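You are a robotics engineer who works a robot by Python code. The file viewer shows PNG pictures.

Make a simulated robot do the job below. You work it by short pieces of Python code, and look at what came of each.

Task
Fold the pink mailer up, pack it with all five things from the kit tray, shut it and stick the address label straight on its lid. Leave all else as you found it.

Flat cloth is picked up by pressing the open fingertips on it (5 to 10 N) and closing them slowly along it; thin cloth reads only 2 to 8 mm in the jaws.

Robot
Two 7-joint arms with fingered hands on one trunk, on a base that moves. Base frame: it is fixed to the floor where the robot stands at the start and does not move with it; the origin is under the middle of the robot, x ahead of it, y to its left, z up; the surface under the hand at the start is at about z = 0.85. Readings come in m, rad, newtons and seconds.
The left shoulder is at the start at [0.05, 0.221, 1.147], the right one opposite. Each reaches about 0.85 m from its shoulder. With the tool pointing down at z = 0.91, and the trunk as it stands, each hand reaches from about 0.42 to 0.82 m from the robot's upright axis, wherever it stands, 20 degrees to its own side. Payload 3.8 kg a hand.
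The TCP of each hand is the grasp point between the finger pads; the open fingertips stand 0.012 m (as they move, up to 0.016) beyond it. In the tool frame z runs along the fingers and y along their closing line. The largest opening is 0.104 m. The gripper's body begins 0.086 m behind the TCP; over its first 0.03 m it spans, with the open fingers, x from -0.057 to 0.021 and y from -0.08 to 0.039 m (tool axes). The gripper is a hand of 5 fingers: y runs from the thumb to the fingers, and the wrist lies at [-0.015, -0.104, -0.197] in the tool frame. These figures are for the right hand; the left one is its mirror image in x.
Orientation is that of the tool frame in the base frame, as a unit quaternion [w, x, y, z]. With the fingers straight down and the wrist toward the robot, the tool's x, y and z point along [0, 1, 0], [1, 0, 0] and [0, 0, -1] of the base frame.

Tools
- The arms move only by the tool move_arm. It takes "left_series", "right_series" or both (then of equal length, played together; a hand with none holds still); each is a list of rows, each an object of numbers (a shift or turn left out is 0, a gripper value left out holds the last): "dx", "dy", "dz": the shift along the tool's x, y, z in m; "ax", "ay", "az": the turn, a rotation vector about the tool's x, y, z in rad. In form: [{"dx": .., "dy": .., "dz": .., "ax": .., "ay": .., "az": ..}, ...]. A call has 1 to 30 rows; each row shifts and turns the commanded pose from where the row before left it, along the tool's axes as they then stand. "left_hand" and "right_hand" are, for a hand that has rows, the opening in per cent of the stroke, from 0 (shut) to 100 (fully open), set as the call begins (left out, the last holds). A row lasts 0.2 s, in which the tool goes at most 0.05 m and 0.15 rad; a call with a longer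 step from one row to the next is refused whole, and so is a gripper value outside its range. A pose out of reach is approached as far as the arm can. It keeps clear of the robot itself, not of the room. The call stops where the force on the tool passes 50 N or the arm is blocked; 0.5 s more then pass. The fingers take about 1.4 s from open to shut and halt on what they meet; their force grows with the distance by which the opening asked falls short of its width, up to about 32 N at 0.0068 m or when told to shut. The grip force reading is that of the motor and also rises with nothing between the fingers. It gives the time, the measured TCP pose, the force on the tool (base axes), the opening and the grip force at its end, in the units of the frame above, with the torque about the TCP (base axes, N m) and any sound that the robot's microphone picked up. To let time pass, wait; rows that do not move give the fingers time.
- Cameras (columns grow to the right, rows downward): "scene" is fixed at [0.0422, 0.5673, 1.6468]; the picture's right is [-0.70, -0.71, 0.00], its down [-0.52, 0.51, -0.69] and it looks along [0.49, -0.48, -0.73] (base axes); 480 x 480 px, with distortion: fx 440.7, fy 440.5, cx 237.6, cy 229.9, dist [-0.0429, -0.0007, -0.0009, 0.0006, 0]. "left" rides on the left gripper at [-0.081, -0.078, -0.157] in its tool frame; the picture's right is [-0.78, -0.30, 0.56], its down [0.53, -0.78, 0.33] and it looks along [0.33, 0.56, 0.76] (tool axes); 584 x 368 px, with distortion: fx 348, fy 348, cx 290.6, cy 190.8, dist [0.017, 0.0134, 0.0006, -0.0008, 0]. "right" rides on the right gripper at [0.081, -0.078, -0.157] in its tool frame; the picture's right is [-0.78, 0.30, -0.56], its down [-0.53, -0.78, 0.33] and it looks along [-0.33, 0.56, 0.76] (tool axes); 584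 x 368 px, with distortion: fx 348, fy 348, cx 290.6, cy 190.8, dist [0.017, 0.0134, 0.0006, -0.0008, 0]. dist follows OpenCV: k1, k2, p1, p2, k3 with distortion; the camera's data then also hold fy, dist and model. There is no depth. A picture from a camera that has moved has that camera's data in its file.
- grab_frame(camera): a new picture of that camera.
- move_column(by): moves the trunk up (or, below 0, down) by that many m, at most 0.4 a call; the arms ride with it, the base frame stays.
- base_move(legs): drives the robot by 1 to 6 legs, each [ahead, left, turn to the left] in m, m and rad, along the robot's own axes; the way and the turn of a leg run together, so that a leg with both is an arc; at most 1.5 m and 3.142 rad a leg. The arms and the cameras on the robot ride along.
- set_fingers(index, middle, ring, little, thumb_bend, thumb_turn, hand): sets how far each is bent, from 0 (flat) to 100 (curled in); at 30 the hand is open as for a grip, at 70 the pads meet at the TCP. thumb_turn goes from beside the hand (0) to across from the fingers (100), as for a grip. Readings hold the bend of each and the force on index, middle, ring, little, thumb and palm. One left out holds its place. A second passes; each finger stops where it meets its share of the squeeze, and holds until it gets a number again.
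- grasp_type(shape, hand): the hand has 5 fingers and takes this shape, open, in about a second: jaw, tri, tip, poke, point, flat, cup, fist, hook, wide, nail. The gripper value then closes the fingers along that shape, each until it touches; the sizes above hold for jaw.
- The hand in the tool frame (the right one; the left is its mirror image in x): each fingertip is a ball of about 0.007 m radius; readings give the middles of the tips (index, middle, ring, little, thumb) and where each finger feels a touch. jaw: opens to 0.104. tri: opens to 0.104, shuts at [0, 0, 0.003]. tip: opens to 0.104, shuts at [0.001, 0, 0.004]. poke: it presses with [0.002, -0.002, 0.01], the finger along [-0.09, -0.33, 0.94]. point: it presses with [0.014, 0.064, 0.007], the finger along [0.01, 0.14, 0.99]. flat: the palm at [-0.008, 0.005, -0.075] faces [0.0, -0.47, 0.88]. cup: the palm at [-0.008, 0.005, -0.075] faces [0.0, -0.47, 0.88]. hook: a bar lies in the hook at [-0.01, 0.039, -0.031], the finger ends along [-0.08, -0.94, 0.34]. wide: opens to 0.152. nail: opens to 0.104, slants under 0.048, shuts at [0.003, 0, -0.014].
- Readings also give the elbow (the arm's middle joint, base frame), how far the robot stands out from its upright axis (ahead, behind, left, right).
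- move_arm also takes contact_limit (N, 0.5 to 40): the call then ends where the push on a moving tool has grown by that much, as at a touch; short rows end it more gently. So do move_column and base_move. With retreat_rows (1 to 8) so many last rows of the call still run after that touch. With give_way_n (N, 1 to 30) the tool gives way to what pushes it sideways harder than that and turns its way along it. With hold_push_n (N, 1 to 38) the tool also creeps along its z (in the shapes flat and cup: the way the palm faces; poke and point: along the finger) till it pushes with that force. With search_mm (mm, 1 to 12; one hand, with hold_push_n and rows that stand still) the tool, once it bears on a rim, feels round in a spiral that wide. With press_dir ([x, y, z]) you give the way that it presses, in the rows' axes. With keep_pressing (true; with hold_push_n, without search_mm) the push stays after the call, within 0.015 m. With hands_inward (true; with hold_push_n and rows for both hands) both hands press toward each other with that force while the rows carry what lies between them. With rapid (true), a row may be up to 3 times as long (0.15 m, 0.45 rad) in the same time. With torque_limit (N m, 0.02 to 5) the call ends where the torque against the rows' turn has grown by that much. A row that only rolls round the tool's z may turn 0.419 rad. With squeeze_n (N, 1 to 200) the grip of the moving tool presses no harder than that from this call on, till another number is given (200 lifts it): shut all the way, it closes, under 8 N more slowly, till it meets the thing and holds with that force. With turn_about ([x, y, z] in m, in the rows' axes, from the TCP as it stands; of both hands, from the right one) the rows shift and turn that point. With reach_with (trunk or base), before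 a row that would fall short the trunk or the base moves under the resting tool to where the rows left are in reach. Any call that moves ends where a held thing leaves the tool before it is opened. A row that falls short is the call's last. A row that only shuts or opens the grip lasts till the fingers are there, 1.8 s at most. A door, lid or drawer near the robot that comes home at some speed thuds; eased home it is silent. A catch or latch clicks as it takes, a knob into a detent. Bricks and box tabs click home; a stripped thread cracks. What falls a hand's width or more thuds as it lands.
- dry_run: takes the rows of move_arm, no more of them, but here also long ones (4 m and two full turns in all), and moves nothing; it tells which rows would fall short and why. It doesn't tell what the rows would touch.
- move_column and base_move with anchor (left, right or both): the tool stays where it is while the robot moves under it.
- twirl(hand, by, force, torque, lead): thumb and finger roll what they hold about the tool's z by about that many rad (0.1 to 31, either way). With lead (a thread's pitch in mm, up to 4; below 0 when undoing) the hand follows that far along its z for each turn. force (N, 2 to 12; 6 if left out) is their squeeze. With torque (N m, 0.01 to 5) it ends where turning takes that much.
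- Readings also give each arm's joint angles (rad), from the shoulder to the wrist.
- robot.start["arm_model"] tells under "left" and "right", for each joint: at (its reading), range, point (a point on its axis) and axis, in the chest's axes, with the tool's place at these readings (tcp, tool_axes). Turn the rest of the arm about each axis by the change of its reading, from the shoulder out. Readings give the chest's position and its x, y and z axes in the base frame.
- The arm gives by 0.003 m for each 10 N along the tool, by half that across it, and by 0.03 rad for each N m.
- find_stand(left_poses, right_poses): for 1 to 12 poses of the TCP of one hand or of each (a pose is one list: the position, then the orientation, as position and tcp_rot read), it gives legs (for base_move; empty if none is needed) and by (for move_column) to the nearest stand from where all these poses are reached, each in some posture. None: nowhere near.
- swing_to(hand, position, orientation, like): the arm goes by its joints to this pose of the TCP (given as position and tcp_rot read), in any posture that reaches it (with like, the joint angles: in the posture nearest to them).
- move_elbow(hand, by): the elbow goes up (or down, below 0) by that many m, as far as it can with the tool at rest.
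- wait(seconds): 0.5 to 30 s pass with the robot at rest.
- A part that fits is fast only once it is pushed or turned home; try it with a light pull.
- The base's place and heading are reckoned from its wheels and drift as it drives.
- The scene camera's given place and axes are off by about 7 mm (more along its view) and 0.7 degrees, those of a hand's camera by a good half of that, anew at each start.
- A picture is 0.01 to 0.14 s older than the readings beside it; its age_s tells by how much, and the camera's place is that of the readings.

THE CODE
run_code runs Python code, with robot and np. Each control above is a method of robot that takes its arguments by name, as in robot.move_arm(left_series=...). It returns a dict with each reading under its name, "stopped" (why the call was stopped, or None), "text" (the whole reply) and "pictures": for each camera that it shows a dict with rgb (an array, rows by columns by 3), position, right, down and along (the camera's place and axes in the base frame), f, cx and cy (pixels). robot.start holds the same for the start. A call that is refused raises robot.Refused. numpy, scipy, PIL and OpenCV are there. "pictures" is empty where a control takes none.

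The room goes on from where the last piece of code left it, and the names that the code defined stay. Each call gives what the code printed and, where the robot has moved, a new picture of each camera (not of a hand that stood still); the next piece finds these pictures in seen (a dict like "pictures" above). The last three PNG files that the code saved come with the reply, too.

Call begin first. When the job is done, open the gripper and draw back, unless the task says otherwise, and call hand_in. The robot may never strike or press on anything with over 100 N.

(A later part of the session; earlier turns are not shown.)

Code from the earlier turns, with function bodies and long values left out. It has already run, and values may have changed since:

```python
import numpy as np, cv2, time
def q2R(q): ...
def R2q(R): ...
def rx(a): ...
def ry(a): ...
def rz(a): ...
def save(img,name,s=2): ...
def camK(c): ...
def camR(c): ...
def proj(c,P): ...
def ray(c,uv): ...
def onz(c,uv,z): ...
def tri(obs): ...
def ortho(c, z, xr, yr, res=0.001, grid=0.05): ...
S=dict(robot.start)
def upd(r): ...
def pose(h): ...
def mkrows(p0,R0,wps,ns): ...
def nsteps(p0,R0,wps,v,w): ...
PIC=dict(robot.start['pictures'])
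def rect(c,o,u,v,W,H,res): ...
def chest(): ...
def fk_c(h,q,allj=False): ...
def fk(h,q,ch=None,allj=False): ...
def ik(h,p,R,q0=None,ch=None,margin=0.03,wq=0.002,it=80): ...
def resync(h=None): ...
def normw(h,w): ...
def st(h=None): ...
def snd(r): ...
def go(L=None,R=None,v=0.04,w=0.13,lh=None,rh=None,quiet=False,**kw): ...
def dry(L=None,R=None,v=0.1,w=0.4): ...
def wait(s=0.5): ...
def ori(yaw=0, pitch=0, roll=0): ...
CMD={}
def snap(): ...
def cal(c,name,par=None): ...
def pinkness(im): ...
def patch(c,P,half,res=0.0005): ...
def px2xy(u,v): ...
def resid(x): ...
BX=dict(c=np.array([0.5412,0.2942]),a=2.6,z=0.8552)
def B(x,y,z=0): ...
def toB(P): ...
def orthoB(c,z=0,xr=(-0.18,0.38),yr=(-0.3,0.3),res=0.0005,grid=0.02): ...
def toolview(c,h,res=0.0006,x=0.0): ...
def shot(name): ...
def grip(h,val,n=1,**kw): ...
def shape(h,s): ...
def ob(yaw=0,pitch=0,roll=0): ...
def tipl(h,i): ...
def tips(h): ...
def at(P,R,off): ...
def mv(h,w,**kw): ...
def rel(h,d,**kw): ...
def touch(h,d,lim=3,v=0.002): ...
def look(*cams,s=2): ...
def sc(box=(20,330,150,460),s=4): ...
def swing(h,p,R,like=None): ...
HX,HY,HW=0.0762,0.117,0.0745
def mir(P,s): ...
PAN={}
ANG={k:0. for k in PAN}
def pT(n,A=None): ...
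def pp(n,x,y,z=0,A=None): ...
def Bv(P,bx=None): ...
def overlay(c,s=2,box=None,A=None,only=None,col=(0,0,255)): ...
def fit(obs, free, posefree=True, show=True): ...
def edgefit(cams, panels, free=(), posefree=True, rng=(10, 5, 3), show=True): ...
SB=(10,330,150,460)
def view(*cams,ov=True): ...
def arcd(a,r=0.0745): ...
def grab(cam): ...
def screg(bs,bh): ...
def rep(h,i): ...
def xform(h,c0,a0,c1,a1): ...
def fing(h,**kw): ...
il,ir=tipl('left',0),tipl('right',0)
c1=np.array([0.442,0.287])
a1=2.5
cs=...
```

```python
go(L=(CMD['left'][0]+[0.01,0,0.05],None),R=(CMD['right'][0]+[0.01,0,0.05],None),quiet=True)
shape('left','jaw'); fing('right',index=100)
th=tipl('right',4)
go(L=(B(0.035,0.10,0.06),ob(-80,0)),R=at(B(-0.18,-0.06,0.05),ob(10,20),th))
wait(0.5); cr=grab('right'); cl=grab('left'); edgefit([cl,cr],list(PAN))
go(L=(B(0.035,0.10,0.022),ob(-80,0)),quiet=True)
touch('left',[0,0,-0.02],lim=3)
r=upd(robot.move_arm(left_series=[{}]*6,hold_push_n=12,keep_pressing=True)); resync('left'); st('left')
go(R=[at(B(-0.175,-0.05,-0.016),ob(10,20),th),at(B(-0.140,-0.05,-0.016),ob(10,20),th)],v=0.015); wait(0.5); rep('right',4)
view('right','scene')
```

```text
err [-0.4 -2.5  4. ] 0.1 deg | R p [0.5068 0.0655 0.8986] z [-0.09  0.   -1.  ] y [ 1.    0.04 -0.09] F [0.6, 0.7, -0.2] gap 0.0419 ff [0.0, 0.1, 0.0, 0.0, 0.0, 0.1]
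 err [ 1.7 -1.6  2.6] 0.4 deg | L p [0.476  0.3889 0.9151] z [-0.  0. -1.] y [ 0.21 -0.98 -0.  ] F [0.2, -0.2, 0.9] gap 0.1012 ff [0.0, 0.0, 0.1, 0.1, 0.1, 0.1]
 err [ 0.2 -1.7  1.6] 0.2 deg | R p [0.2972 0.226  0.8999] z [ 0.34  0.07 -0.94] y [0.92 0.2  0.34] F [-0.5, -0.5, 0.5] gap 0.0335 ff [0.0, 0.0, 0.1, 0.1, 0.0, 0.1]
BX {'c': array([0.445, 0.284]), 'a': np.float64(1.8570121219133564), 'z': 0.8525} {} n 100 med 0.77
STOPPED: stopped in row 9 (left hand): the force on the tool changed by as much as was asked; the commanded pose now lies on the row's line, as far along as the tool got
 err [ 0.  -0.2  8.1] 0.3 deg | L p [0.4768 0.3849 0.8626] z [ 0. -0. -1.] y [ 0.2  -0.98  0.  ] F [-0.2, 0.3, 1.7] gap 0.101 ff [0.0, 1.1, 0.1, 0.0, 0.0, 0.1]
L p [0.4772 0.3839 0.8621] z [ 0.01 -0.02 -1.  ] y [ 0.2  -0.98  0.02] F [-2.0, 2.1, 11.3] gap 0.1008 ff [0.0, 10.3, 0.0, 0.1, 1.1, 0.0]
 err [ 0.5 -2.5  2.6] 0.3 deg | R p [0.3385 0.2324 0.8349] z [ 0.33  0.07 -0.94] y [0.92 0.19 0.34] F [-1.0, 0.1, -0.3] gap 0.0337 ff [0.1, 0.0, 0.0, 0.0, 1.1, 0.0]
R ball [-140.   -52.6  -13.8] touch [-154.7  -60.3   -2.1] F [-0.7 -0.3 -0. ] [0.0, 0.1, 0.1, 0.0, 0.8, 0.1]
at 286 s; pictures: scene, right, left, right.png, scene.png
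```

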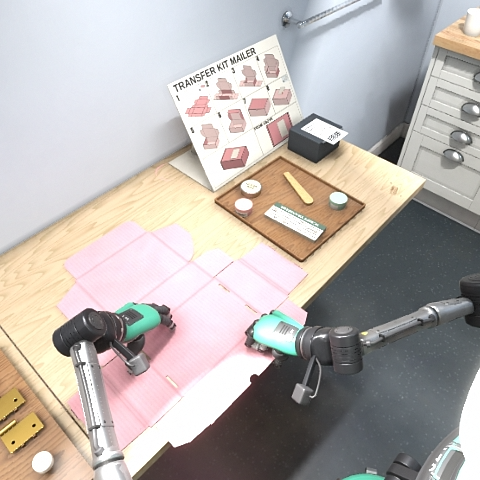

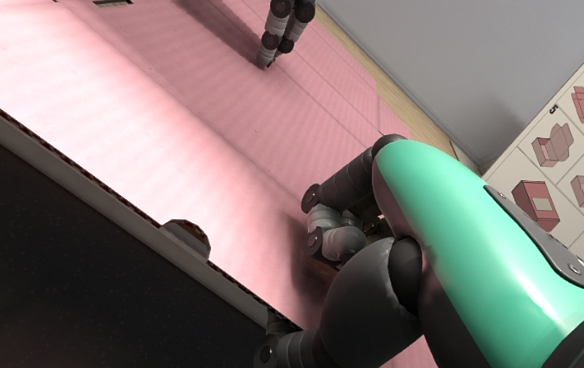

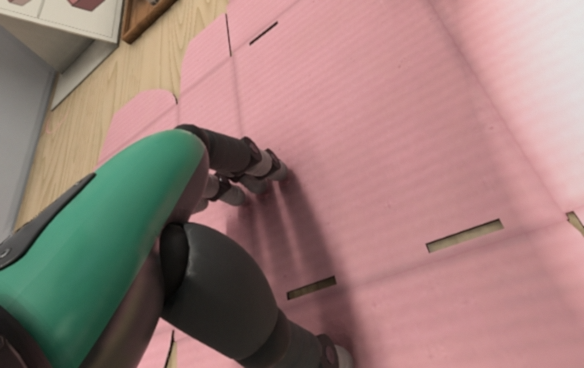

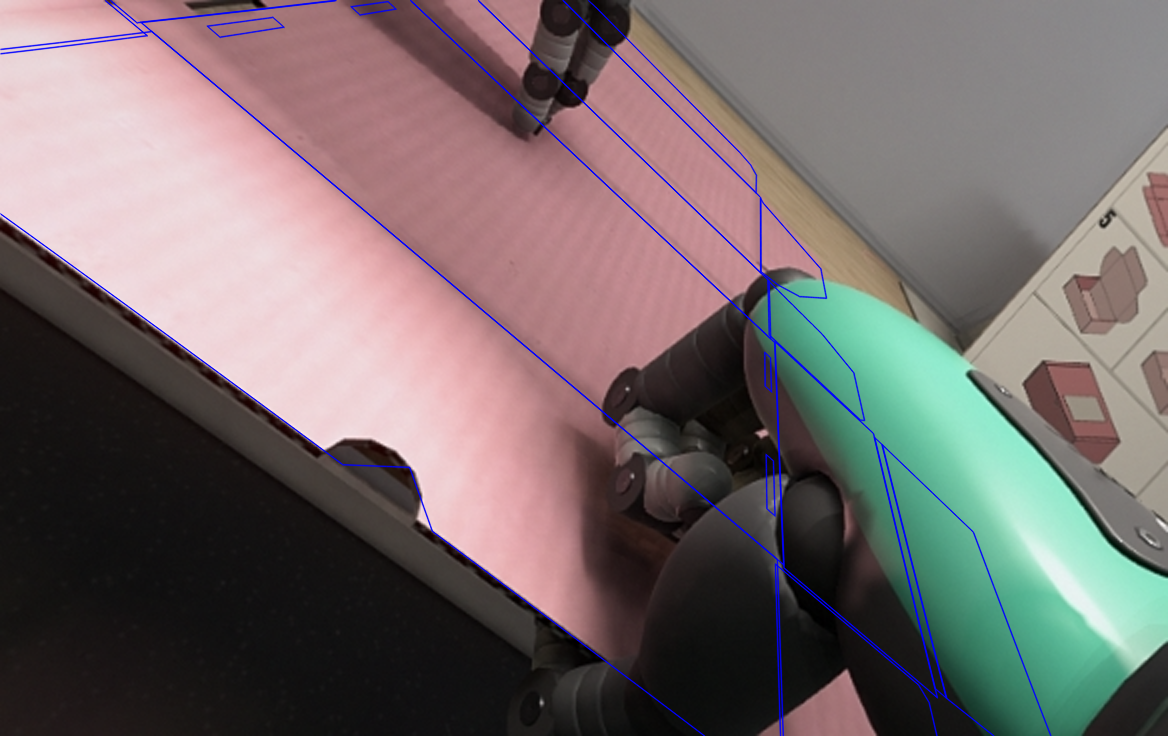

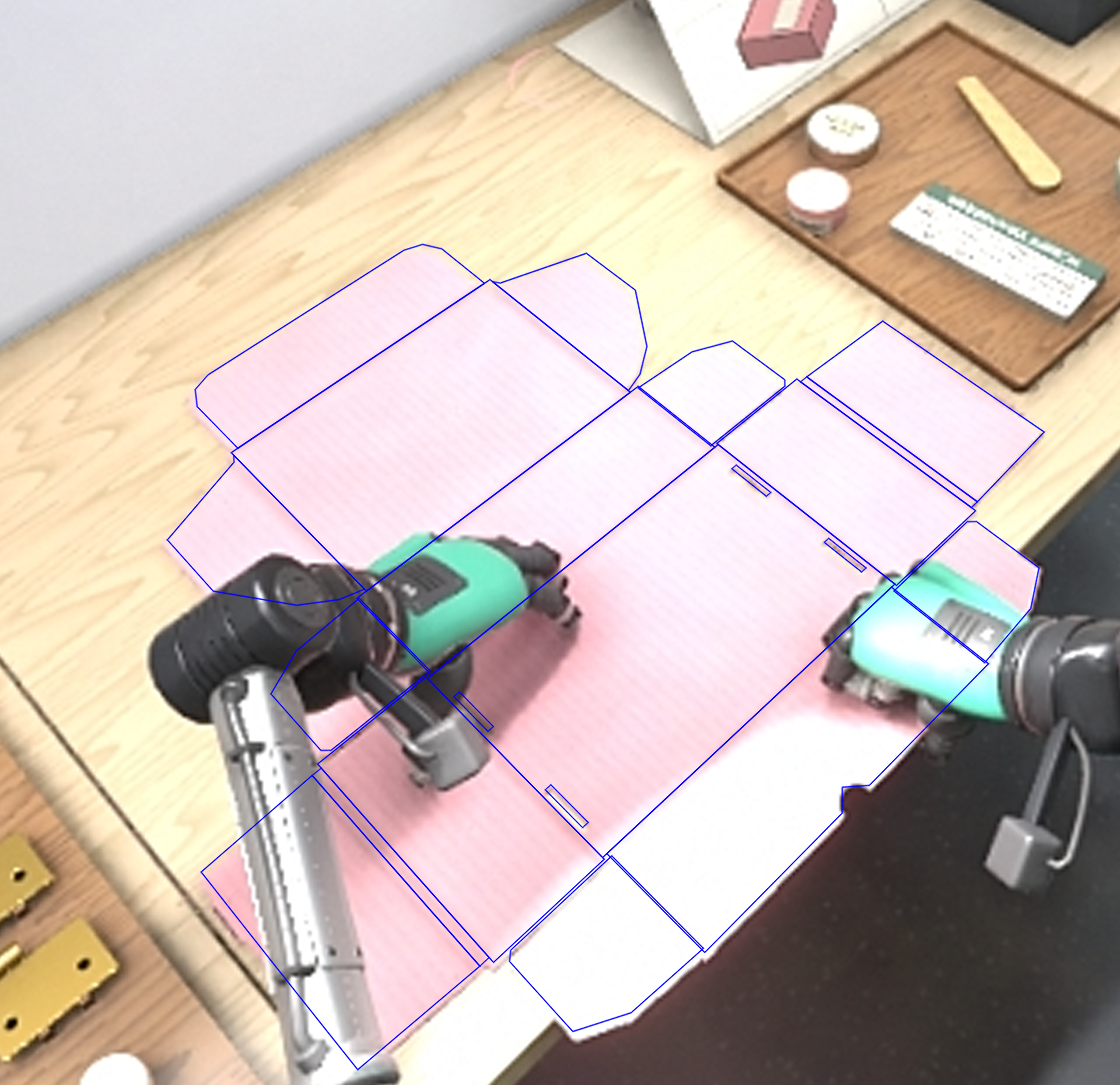

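```python
BX.update(c=np.array([0.443,0.287]),a=2.2)
def fw(a,y=-0.05,r=None,n=0.0087):
    r=r or np.interp(a,[0,45],[0.064,0.058]); a=np.radians(a)
    return B(-HX-r*np.cos(a)-n*np.sin(a),y,r*np.sin(a)-n*np.cos(a))
Rr=ob(10,20)
prev=0
for a in (10,20,40,60,90):
    go(R=[at(fw(b),Rr,th) for b in np.arange(prev,a+0.1,5)],v=0.008,quiet=True); wait(0.5); print(a,end=' '); rep('right',4); prev=a+5
ANG['front']=90
view('left','scene')
```

```text
10 R ball [-138.4  -51.5    3.6] touch [-137.9  -51.8    9. ] F [ 0.3 -0.8 -2.3] [0.1, 0.1, 0.0, 0.0, 2.2, 0.0]
20 R ball [-139.1  -53.1   14.7] touch [-136.9  -53.    19.8] F [-2.5 -0.9 -2.9] [0.0, 0.0, 0.0, 0.0, 3.1, 0.1]
40 R ball [-127.   -54.2   29.7] touch [-124.8  -53.6   36. ] F [-4.8 -3.2 -2.3] [0.0, 0.1, 0.0, 0.1, 5.9, 0.1]
 err [-1.  -5.4  0.4] 0.3 deg | R p [0.3626 0.2328 0.8946] z [ 0.34  0.07 -0.94] y [0.92 0.2  0.34] F [-6.7, -4.8, -2.9] gap 0.0354 ff [0.1, 0.1, 0.0, 0.0, 7.5, 0.1]
60 R ball [-116.9  -55.9   44.2] touch [-114.8  -55.9   49.4] F [-6.3 -4.4 -1.9] [0.0, 0.1, 0.0, 0.0, 6.9, 0.0]
 err [-2.3 -4.5  0.1] 0.3 deg | R p [0.3891 0.2348 0.9064] z [ 0.34  0.07 -0.94] y [0.92 0.2  0.34] F [-6.6, -4.7, -2.0] gap 0.0354 ff [0.0, 0.0, 0.1, 0.0, 6.7, 0.1]
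90 R ball [-88.3 -56.3  56.6] touch [-84.6 -55.4  60.5] F [-6.  -4.5 -2.1] [0.0, 0.0, 0.0, 0.1, 6.4, 0.0]
at 299 s; pictures: scene, right, left, left.png, scene.png
```

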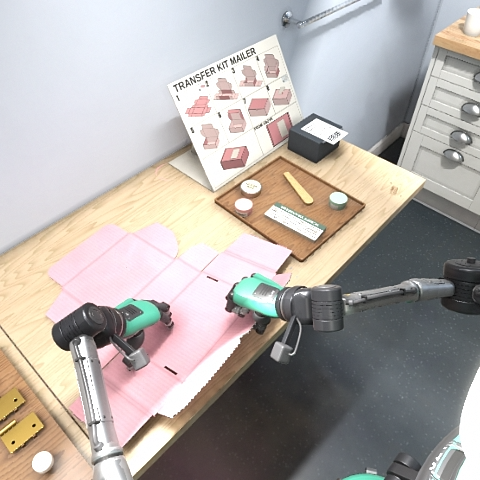

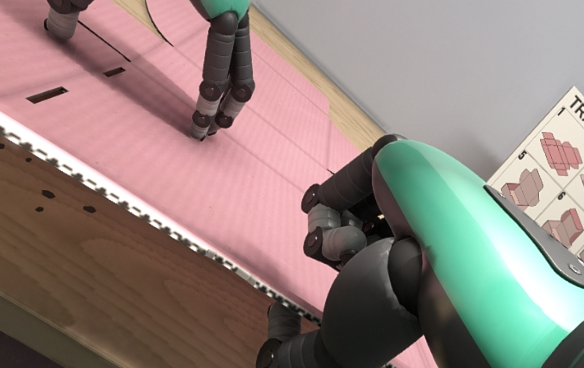

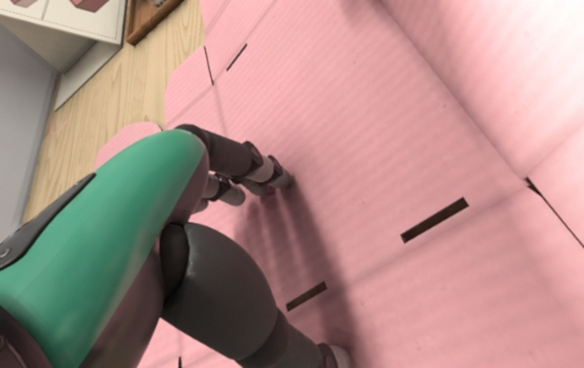

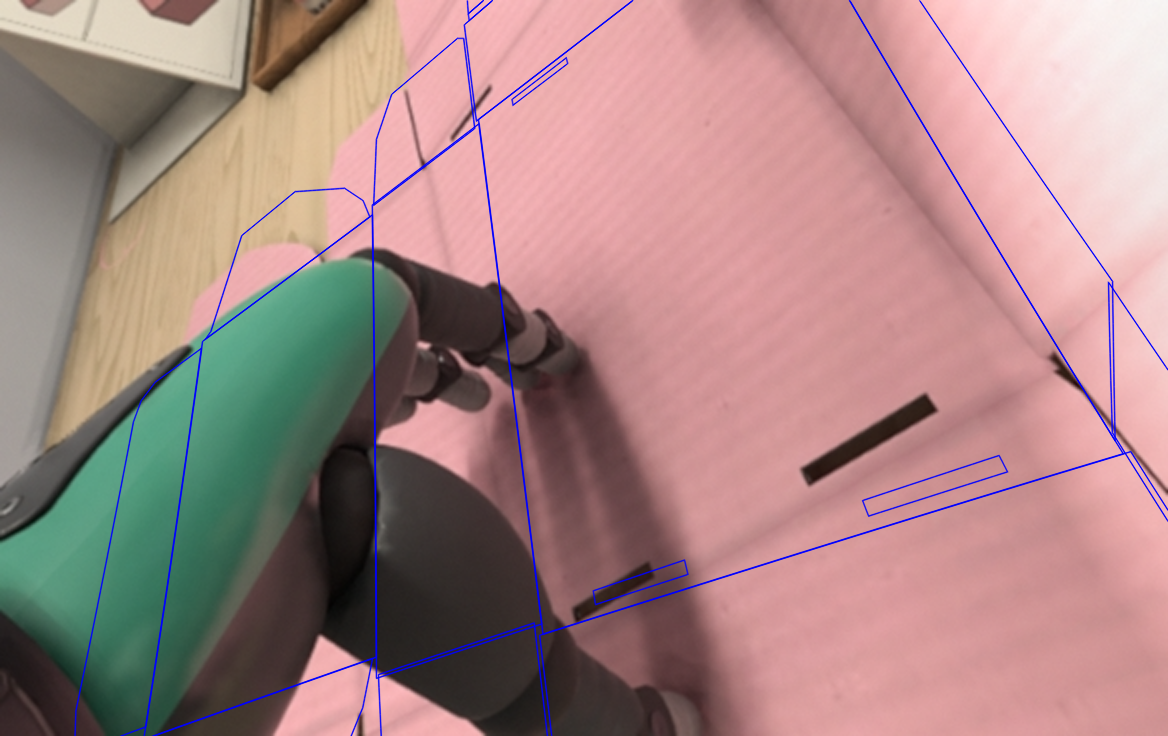

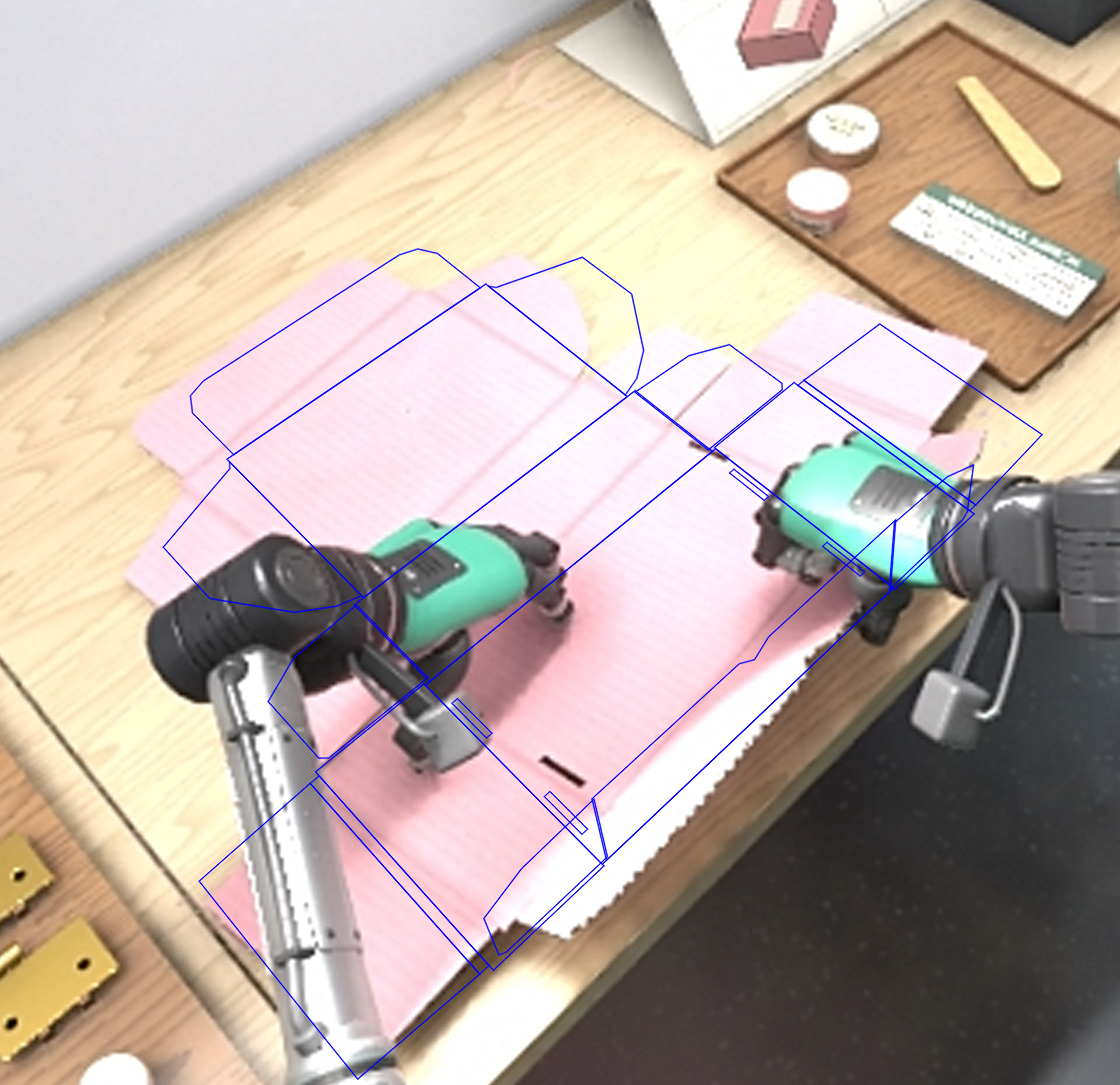

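```python
go(R=[at(B(-0.105,-0.055,0.045),Rr,th),at(B(-0.125,-0.055,0.028),Rr,th)],v=0.005,quiet=True); wait(0.5); rep('right',4)
go(R=[at(B(-0.165,-0.055,0.02),Rr,th)],v=0.005,quiet=True); wait(0.5); rep('right',4)
go(R=[at(B(-0.19,-0.075,0.06),Rr,th)],v=0.02,quiet=True); wait(0.5); rep('right',4)
view('right','scene',ov=False)
```

```text
R ball [-126.   -56.4   29.5] touch [-122.8  -56.    34.7] F [-0.4 -0.3 -2.3] [0.0, 0.0, 0.0, 0.0, 2.0, 0.0]
R ball [-165.   -57.6   21.4] touch None F [-0.2 -0.1 -0. ] [0.1, 0.1, 0.0, 0.0, 0.0, 0.0]
R ball [-190.6  -78.3   62.2] touch None F [-0.1 -0.1 -0.2] [0.1, 0.0, 0.1, 0.0, 0.1, 0.1]
at 311 s; pictures: scene, right, left, right.png, scene.png
```

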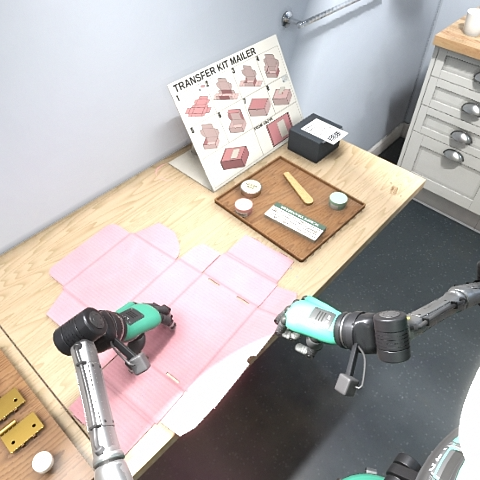

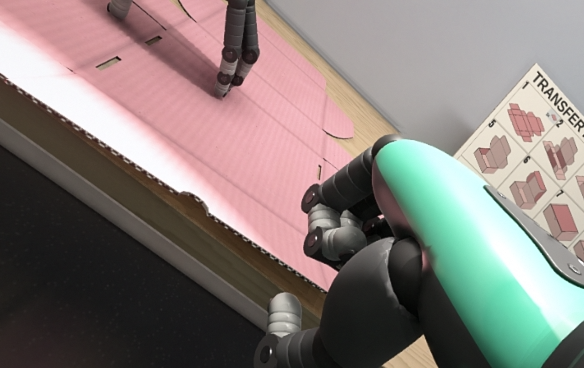

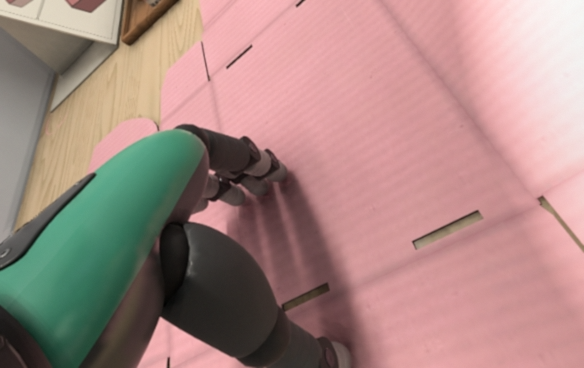

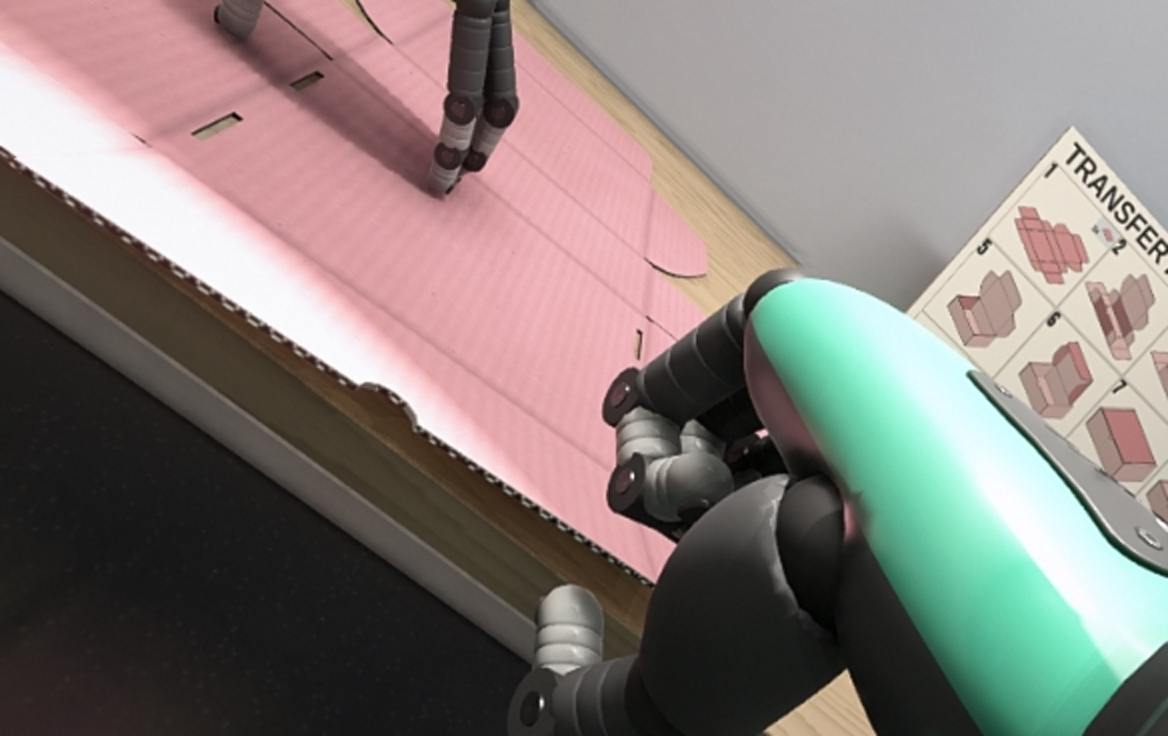

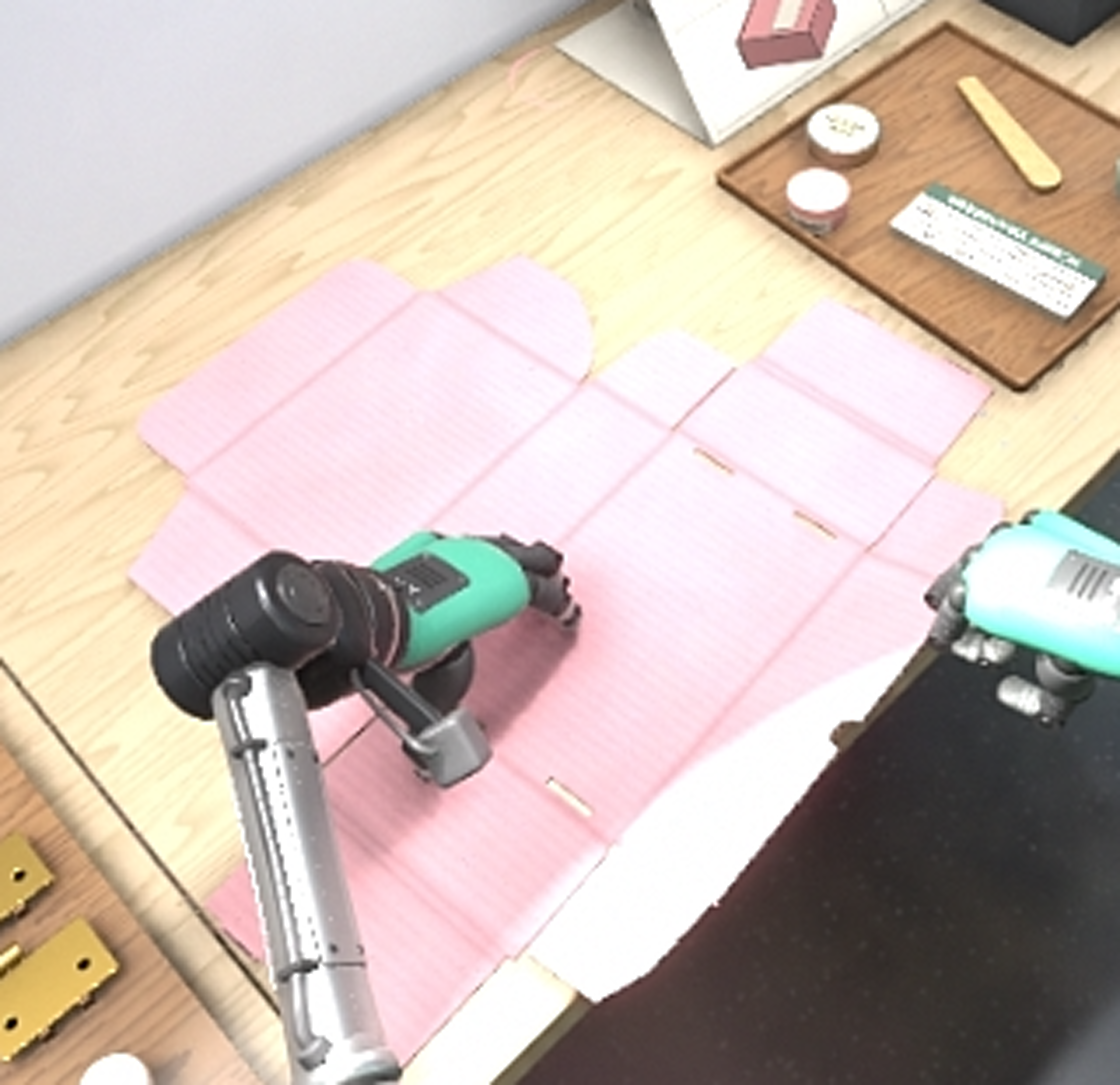

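```python
lib11=r'''
def s2(u,v): return ((u+0.5)/3.5-0.5+SB[0],(v+0.5)/3.5-0.5+SB[2])
def h2(u,v): return ((u+0.5)/2-0.5,(v+0.5)/2-0.5)
def fing(h,**kw):
    r=upd(robot.set_fingers(hand=h,**kw)); snd(r); return r
def xform(h,c0,a0,c1,a1):
    p,R=CMD[h]; Rz=rz(a1-a0); return (np.r_[c1,0]+Rz@(p-np.r_[c0,0]),Rz@R)
def press(h,n):
    r=upd(robot.move_arm(**{h+'_series':[{}]*7},hold_push_n=n,keep_pressing=True)); snd(r); resync(h); st(h)
'''
open('lib11.py','w').write(lib11); exec(lib11)
cs=PIC['scene']; ANG['front']=15
fit([(cs,'lid',.3,-.107,*s2(425,291)),(cs,'lid',.3,.107,*s2(188,484)),(cs,'base',HX,-HY,*s2(675,428)),(cs,'base',-HX,-HY,*s2(868,551)),(cs,'base',-HX,HY,*s2(608,846)),(cs,'front',-.151,.114,*s2(716,905)),(PIC['right'],'front',-.151,-.011,*h2(415,428))],['front'])
view('right','scene')
```

```text
BX {'c': array([0.4589, 0.2879]), 'a': np.float64(8.075987867853593), 'z': 0.8525} {'front': np.float64(19.5)} res [1.  1.5 1.4 0.9 0.5 1.3 1. ]
at 314 s; pictures: right.png, scene.png
```

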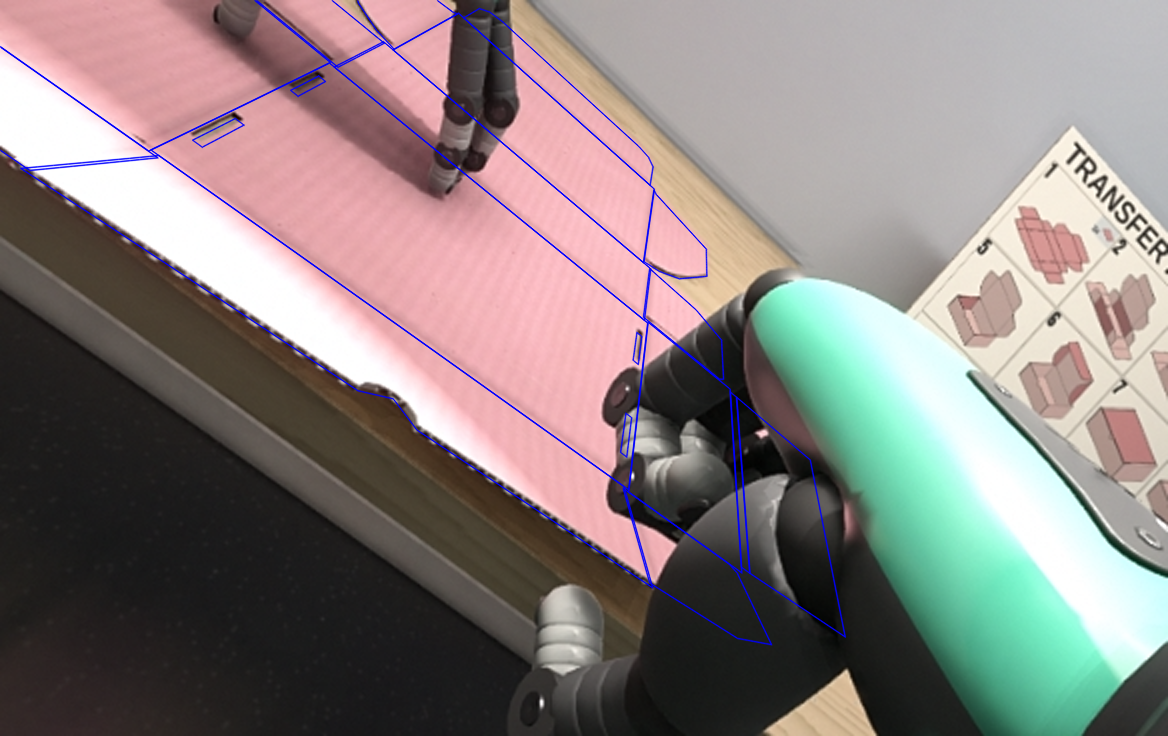

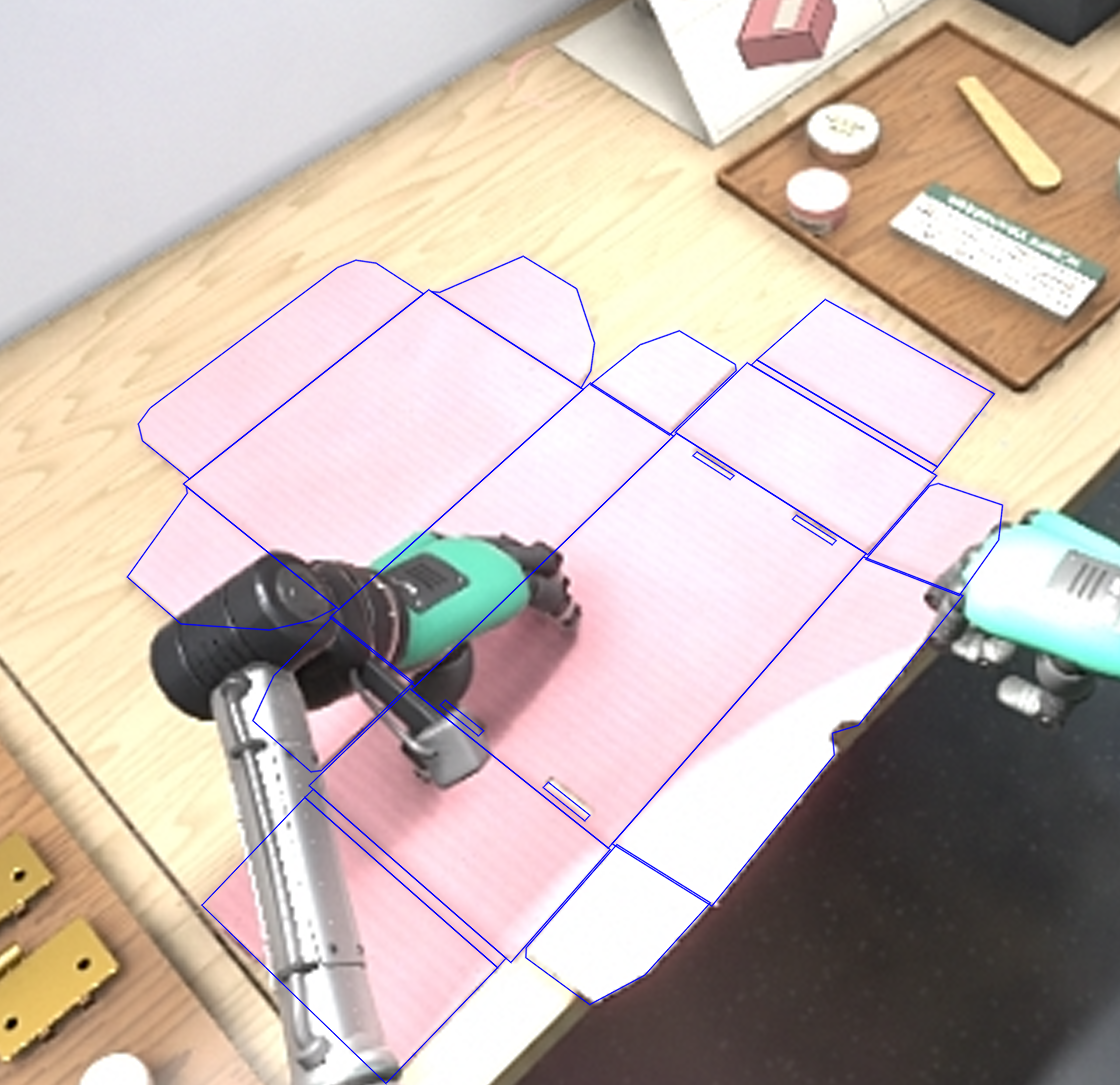

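```python
rel('left',[0,0,0.04],quiet=True); resync('left')
go(L=(B(0.005,0.0,0.025),ob(-88,1.5)))
touch('left',[0,0,-0.02],lim=3)
press('left',22); wait(0.5); rep('left',1)
cs=grab('scene'); cr=grab('right')
edgefit([cs,cr],list(PAN),free=['front'])
view('right','scene')
```

```text
err [ 2.1  0.4 -5.3] 1.4 deg | L p [0.4793 0.3843 0.8968] z [-0. -0. -1.] y [ 0.21 -0.98  0.  ] F [0.6, 0.1, 0.4] gap 0.0982 ff [0.0, 0.1, 0.1, 0.0, 0.0, 0.0]
 err [-0.1 -1.4 -4.6] 0.2 deg | L p [0.4637 0.2872 0.8729] z [ 0.   -0.02 -1.  ] y [ 0.17 -0.98  0.02] F [0.2, -0.6, -0.8] gap 0.0979 ff [0.0, 0.0, 0.1, 0.0, 0.1, 0.1]
STOPPED: stopped in row 9 (left hand): the force on the tool changed by as much as was asked; the commanded pose now lies on the row's line, as far along as the tool got
 err [-1.1  0.   5.5] 0.1 deg | L p [0.4627 0.2886 0.863 ] z [ 0.   -0.03 -1.  ] y [ 0.17 -0.98  0.03] F [0.4, 0.1, 0.7] gap 0.0971 ff [0.0, 0.8, 0.0, 0.1, 0.5, 0.1]
L p [0.4618 0.2879 0.8598] z [ 0.02 -0.05 -1.  ] y [ 0.18 -0.98  0.06] F [-0.5, 3.9, 23.1] gap 0.0983 ff [0.0, 17.7, 0.0, 0.0, 5.0, 0.0]
L ball [ 15.7 -56.9   6.5] touch [ 13.8 -60.7  -0.7] F [-1.3  4.7 23.2] [0.0, 16.8, 0.0, 0.1, 5.8, 0.0]
BX {'c': array([0.4612, 0.2877]), 'a': np.float64(8.419226154191735), 'z': 0.8525} {'front': np.float64(30.5)} n 159 med 0.66
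at 323 s; pictures: scene, left, right.png, scene.png
```

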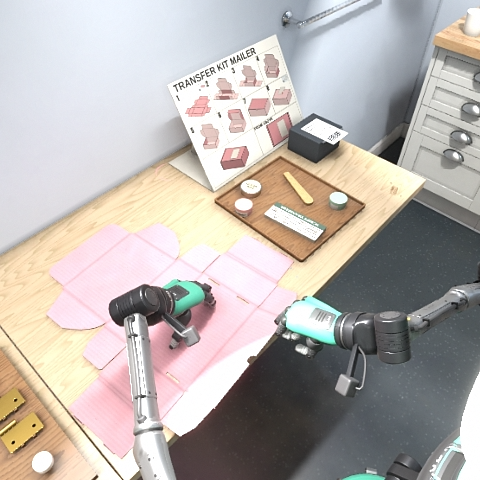

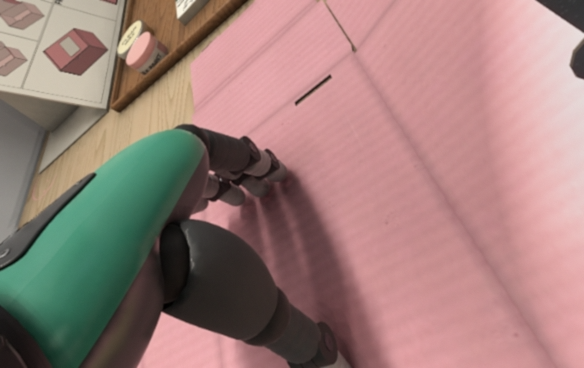

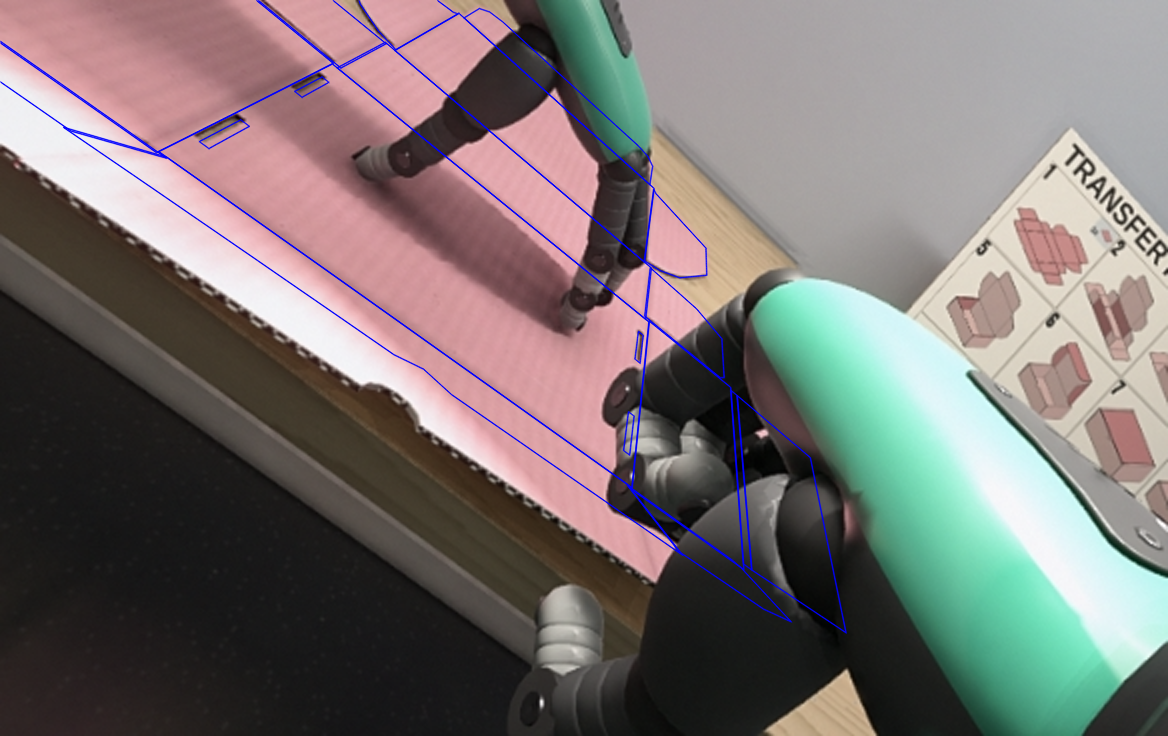

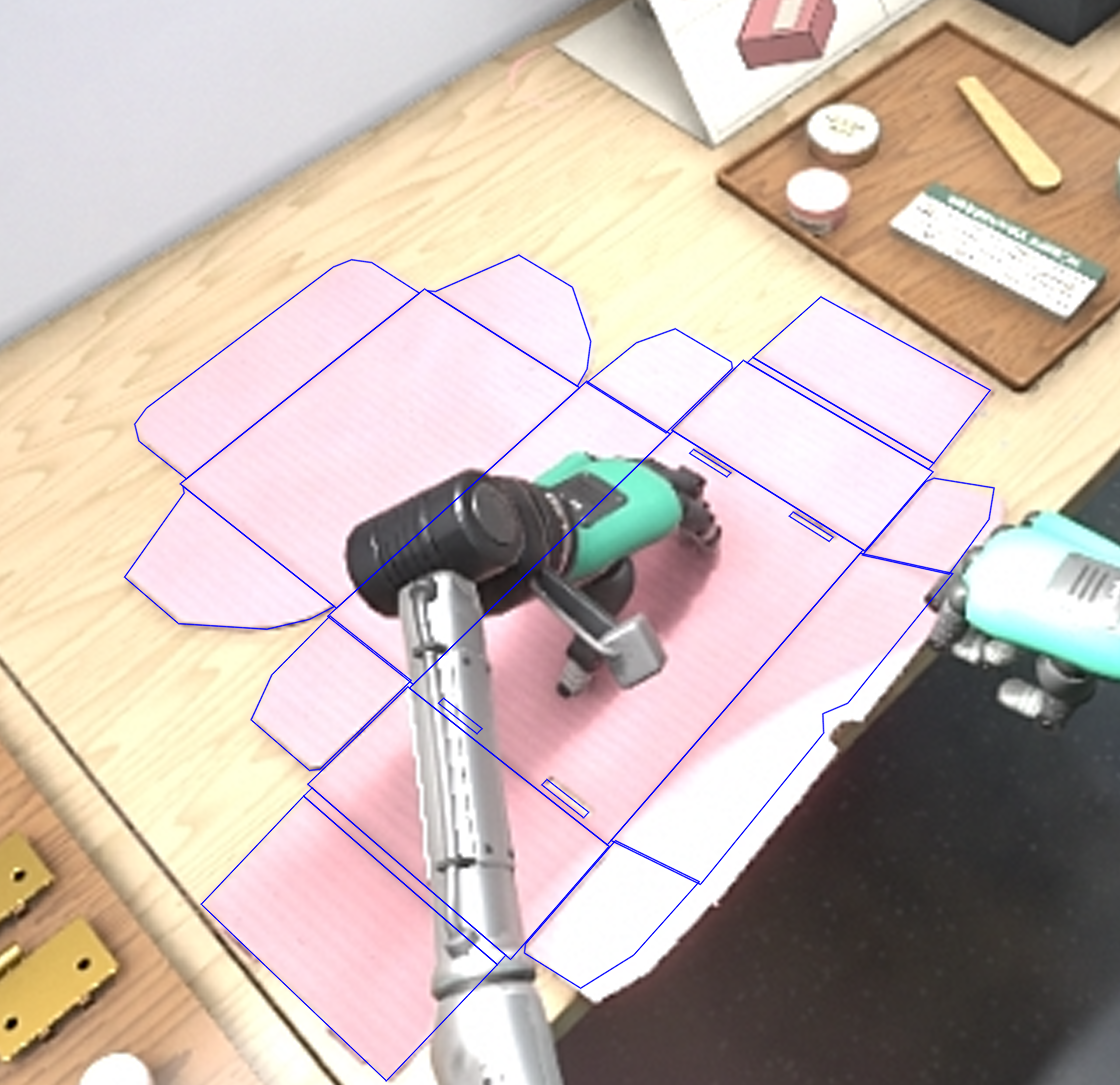

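```python
ANG['front']=19.5; BX.update(c=np.array([0.4595,0.2878]),a=8.2)
def fwp(a,y=-0.03):
    return at(fw(a,y,r=0.061),ob(5,np.interp(a,[10,90,140],[22,48,60])),th)
go(R=[at(B(-0.18,-0.03,0.01),ob(5,22),th),at(B(-0.165,-0.03,0.004),ob(5,22),th),fwp(12)],v=0.012,quiet=True); wait(0.5); rep('right',4)
prev=15
for a in (30,45,60,75,90):
    go(R=[fwp(b) for b in np.arange(prev,a+0.1,5)],v=0.008,quiet=True); wait(0.5); print(a,end=' '); rep('right',4); prev=a+5
    if np.linalg.norm(S['right_mean force'])>9: break
rep('left',1)
ANG['front']=a
view('right','scene')
```

```text
R ball [-138.6  -33.1    5.4] touch None F [ 0.2  0.  -0.3] [0.0, 0.0, 0.0, 0.1, 0.0, 0.0]
30 R ball [-133.4  -33.    22.7] touch [-131.4  -33.1   28.3] F [-0.4 -0.8 -3.2] [0.1, 0.0, 0.0, 0.0, 2.9, 0.1]
45 R ball [-127.6  -32.4   37.4] touch [-123.5  -31.8   42.6] F [-1.3 -0.6 -5. ] [0.1, 0.0, 0.0, 0.1, 4.3, 0.0]
60 R ball [-116.7  -32.3   47.9] touch [-110.4  -33.1   47.9] F [-2.3 -0.4 -4.8] [0.0, 0.1, 0.0, 0.2, 4.4, 0.0]
 err [-2.2 -3.4  2.6] 0.5 deg | R p [0.3925 0.2463 0.9204] z [ 0.67  0.16 -0.73] y [0.71 0.17 0.69] F [-2.9, -1.0, -3.0] gap 0.0358 ff [0.1, 0.0, 0.1, 0.0, 4.3, 0.1]
75 R ball [-103.4  -32.4   57.9] touch [-94.2 -35.7  55.4] F [-3.6  0.1 -2.5] [0.0, 0.0, 0.1, 0.0, 4.1, 0.0]
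 err [-0.4 -2.4  4. ] 0.5 deg | R p [0.4088 0.2493 0.9287] z [ 0.73  0.17 -0.67] y [0.65 0.16 0.75] F [-3.5, -0.2, -0.5] gap 0.0347 ff [0.0, 0.0, 0.1, 0.0, 3.5, 0.1]
90 R ball [-85.9 -31.8  63.8] touch [-76.1 -34.6  62.5] F [-3.4  0.3 -1.3] [0.1, 0.1, 0.1, 0.1, 3.2, 0.0]
L ball [ 15.9 -63.    8.6] touch [ 13.7 -65.8  -0.3] F [ 1.   0.5 21.7] [0.0, 17.5, 0.0, 0.1, 4.4, 0.1]
at 334 s; pictures: scene, right, right.png, scene.png
```

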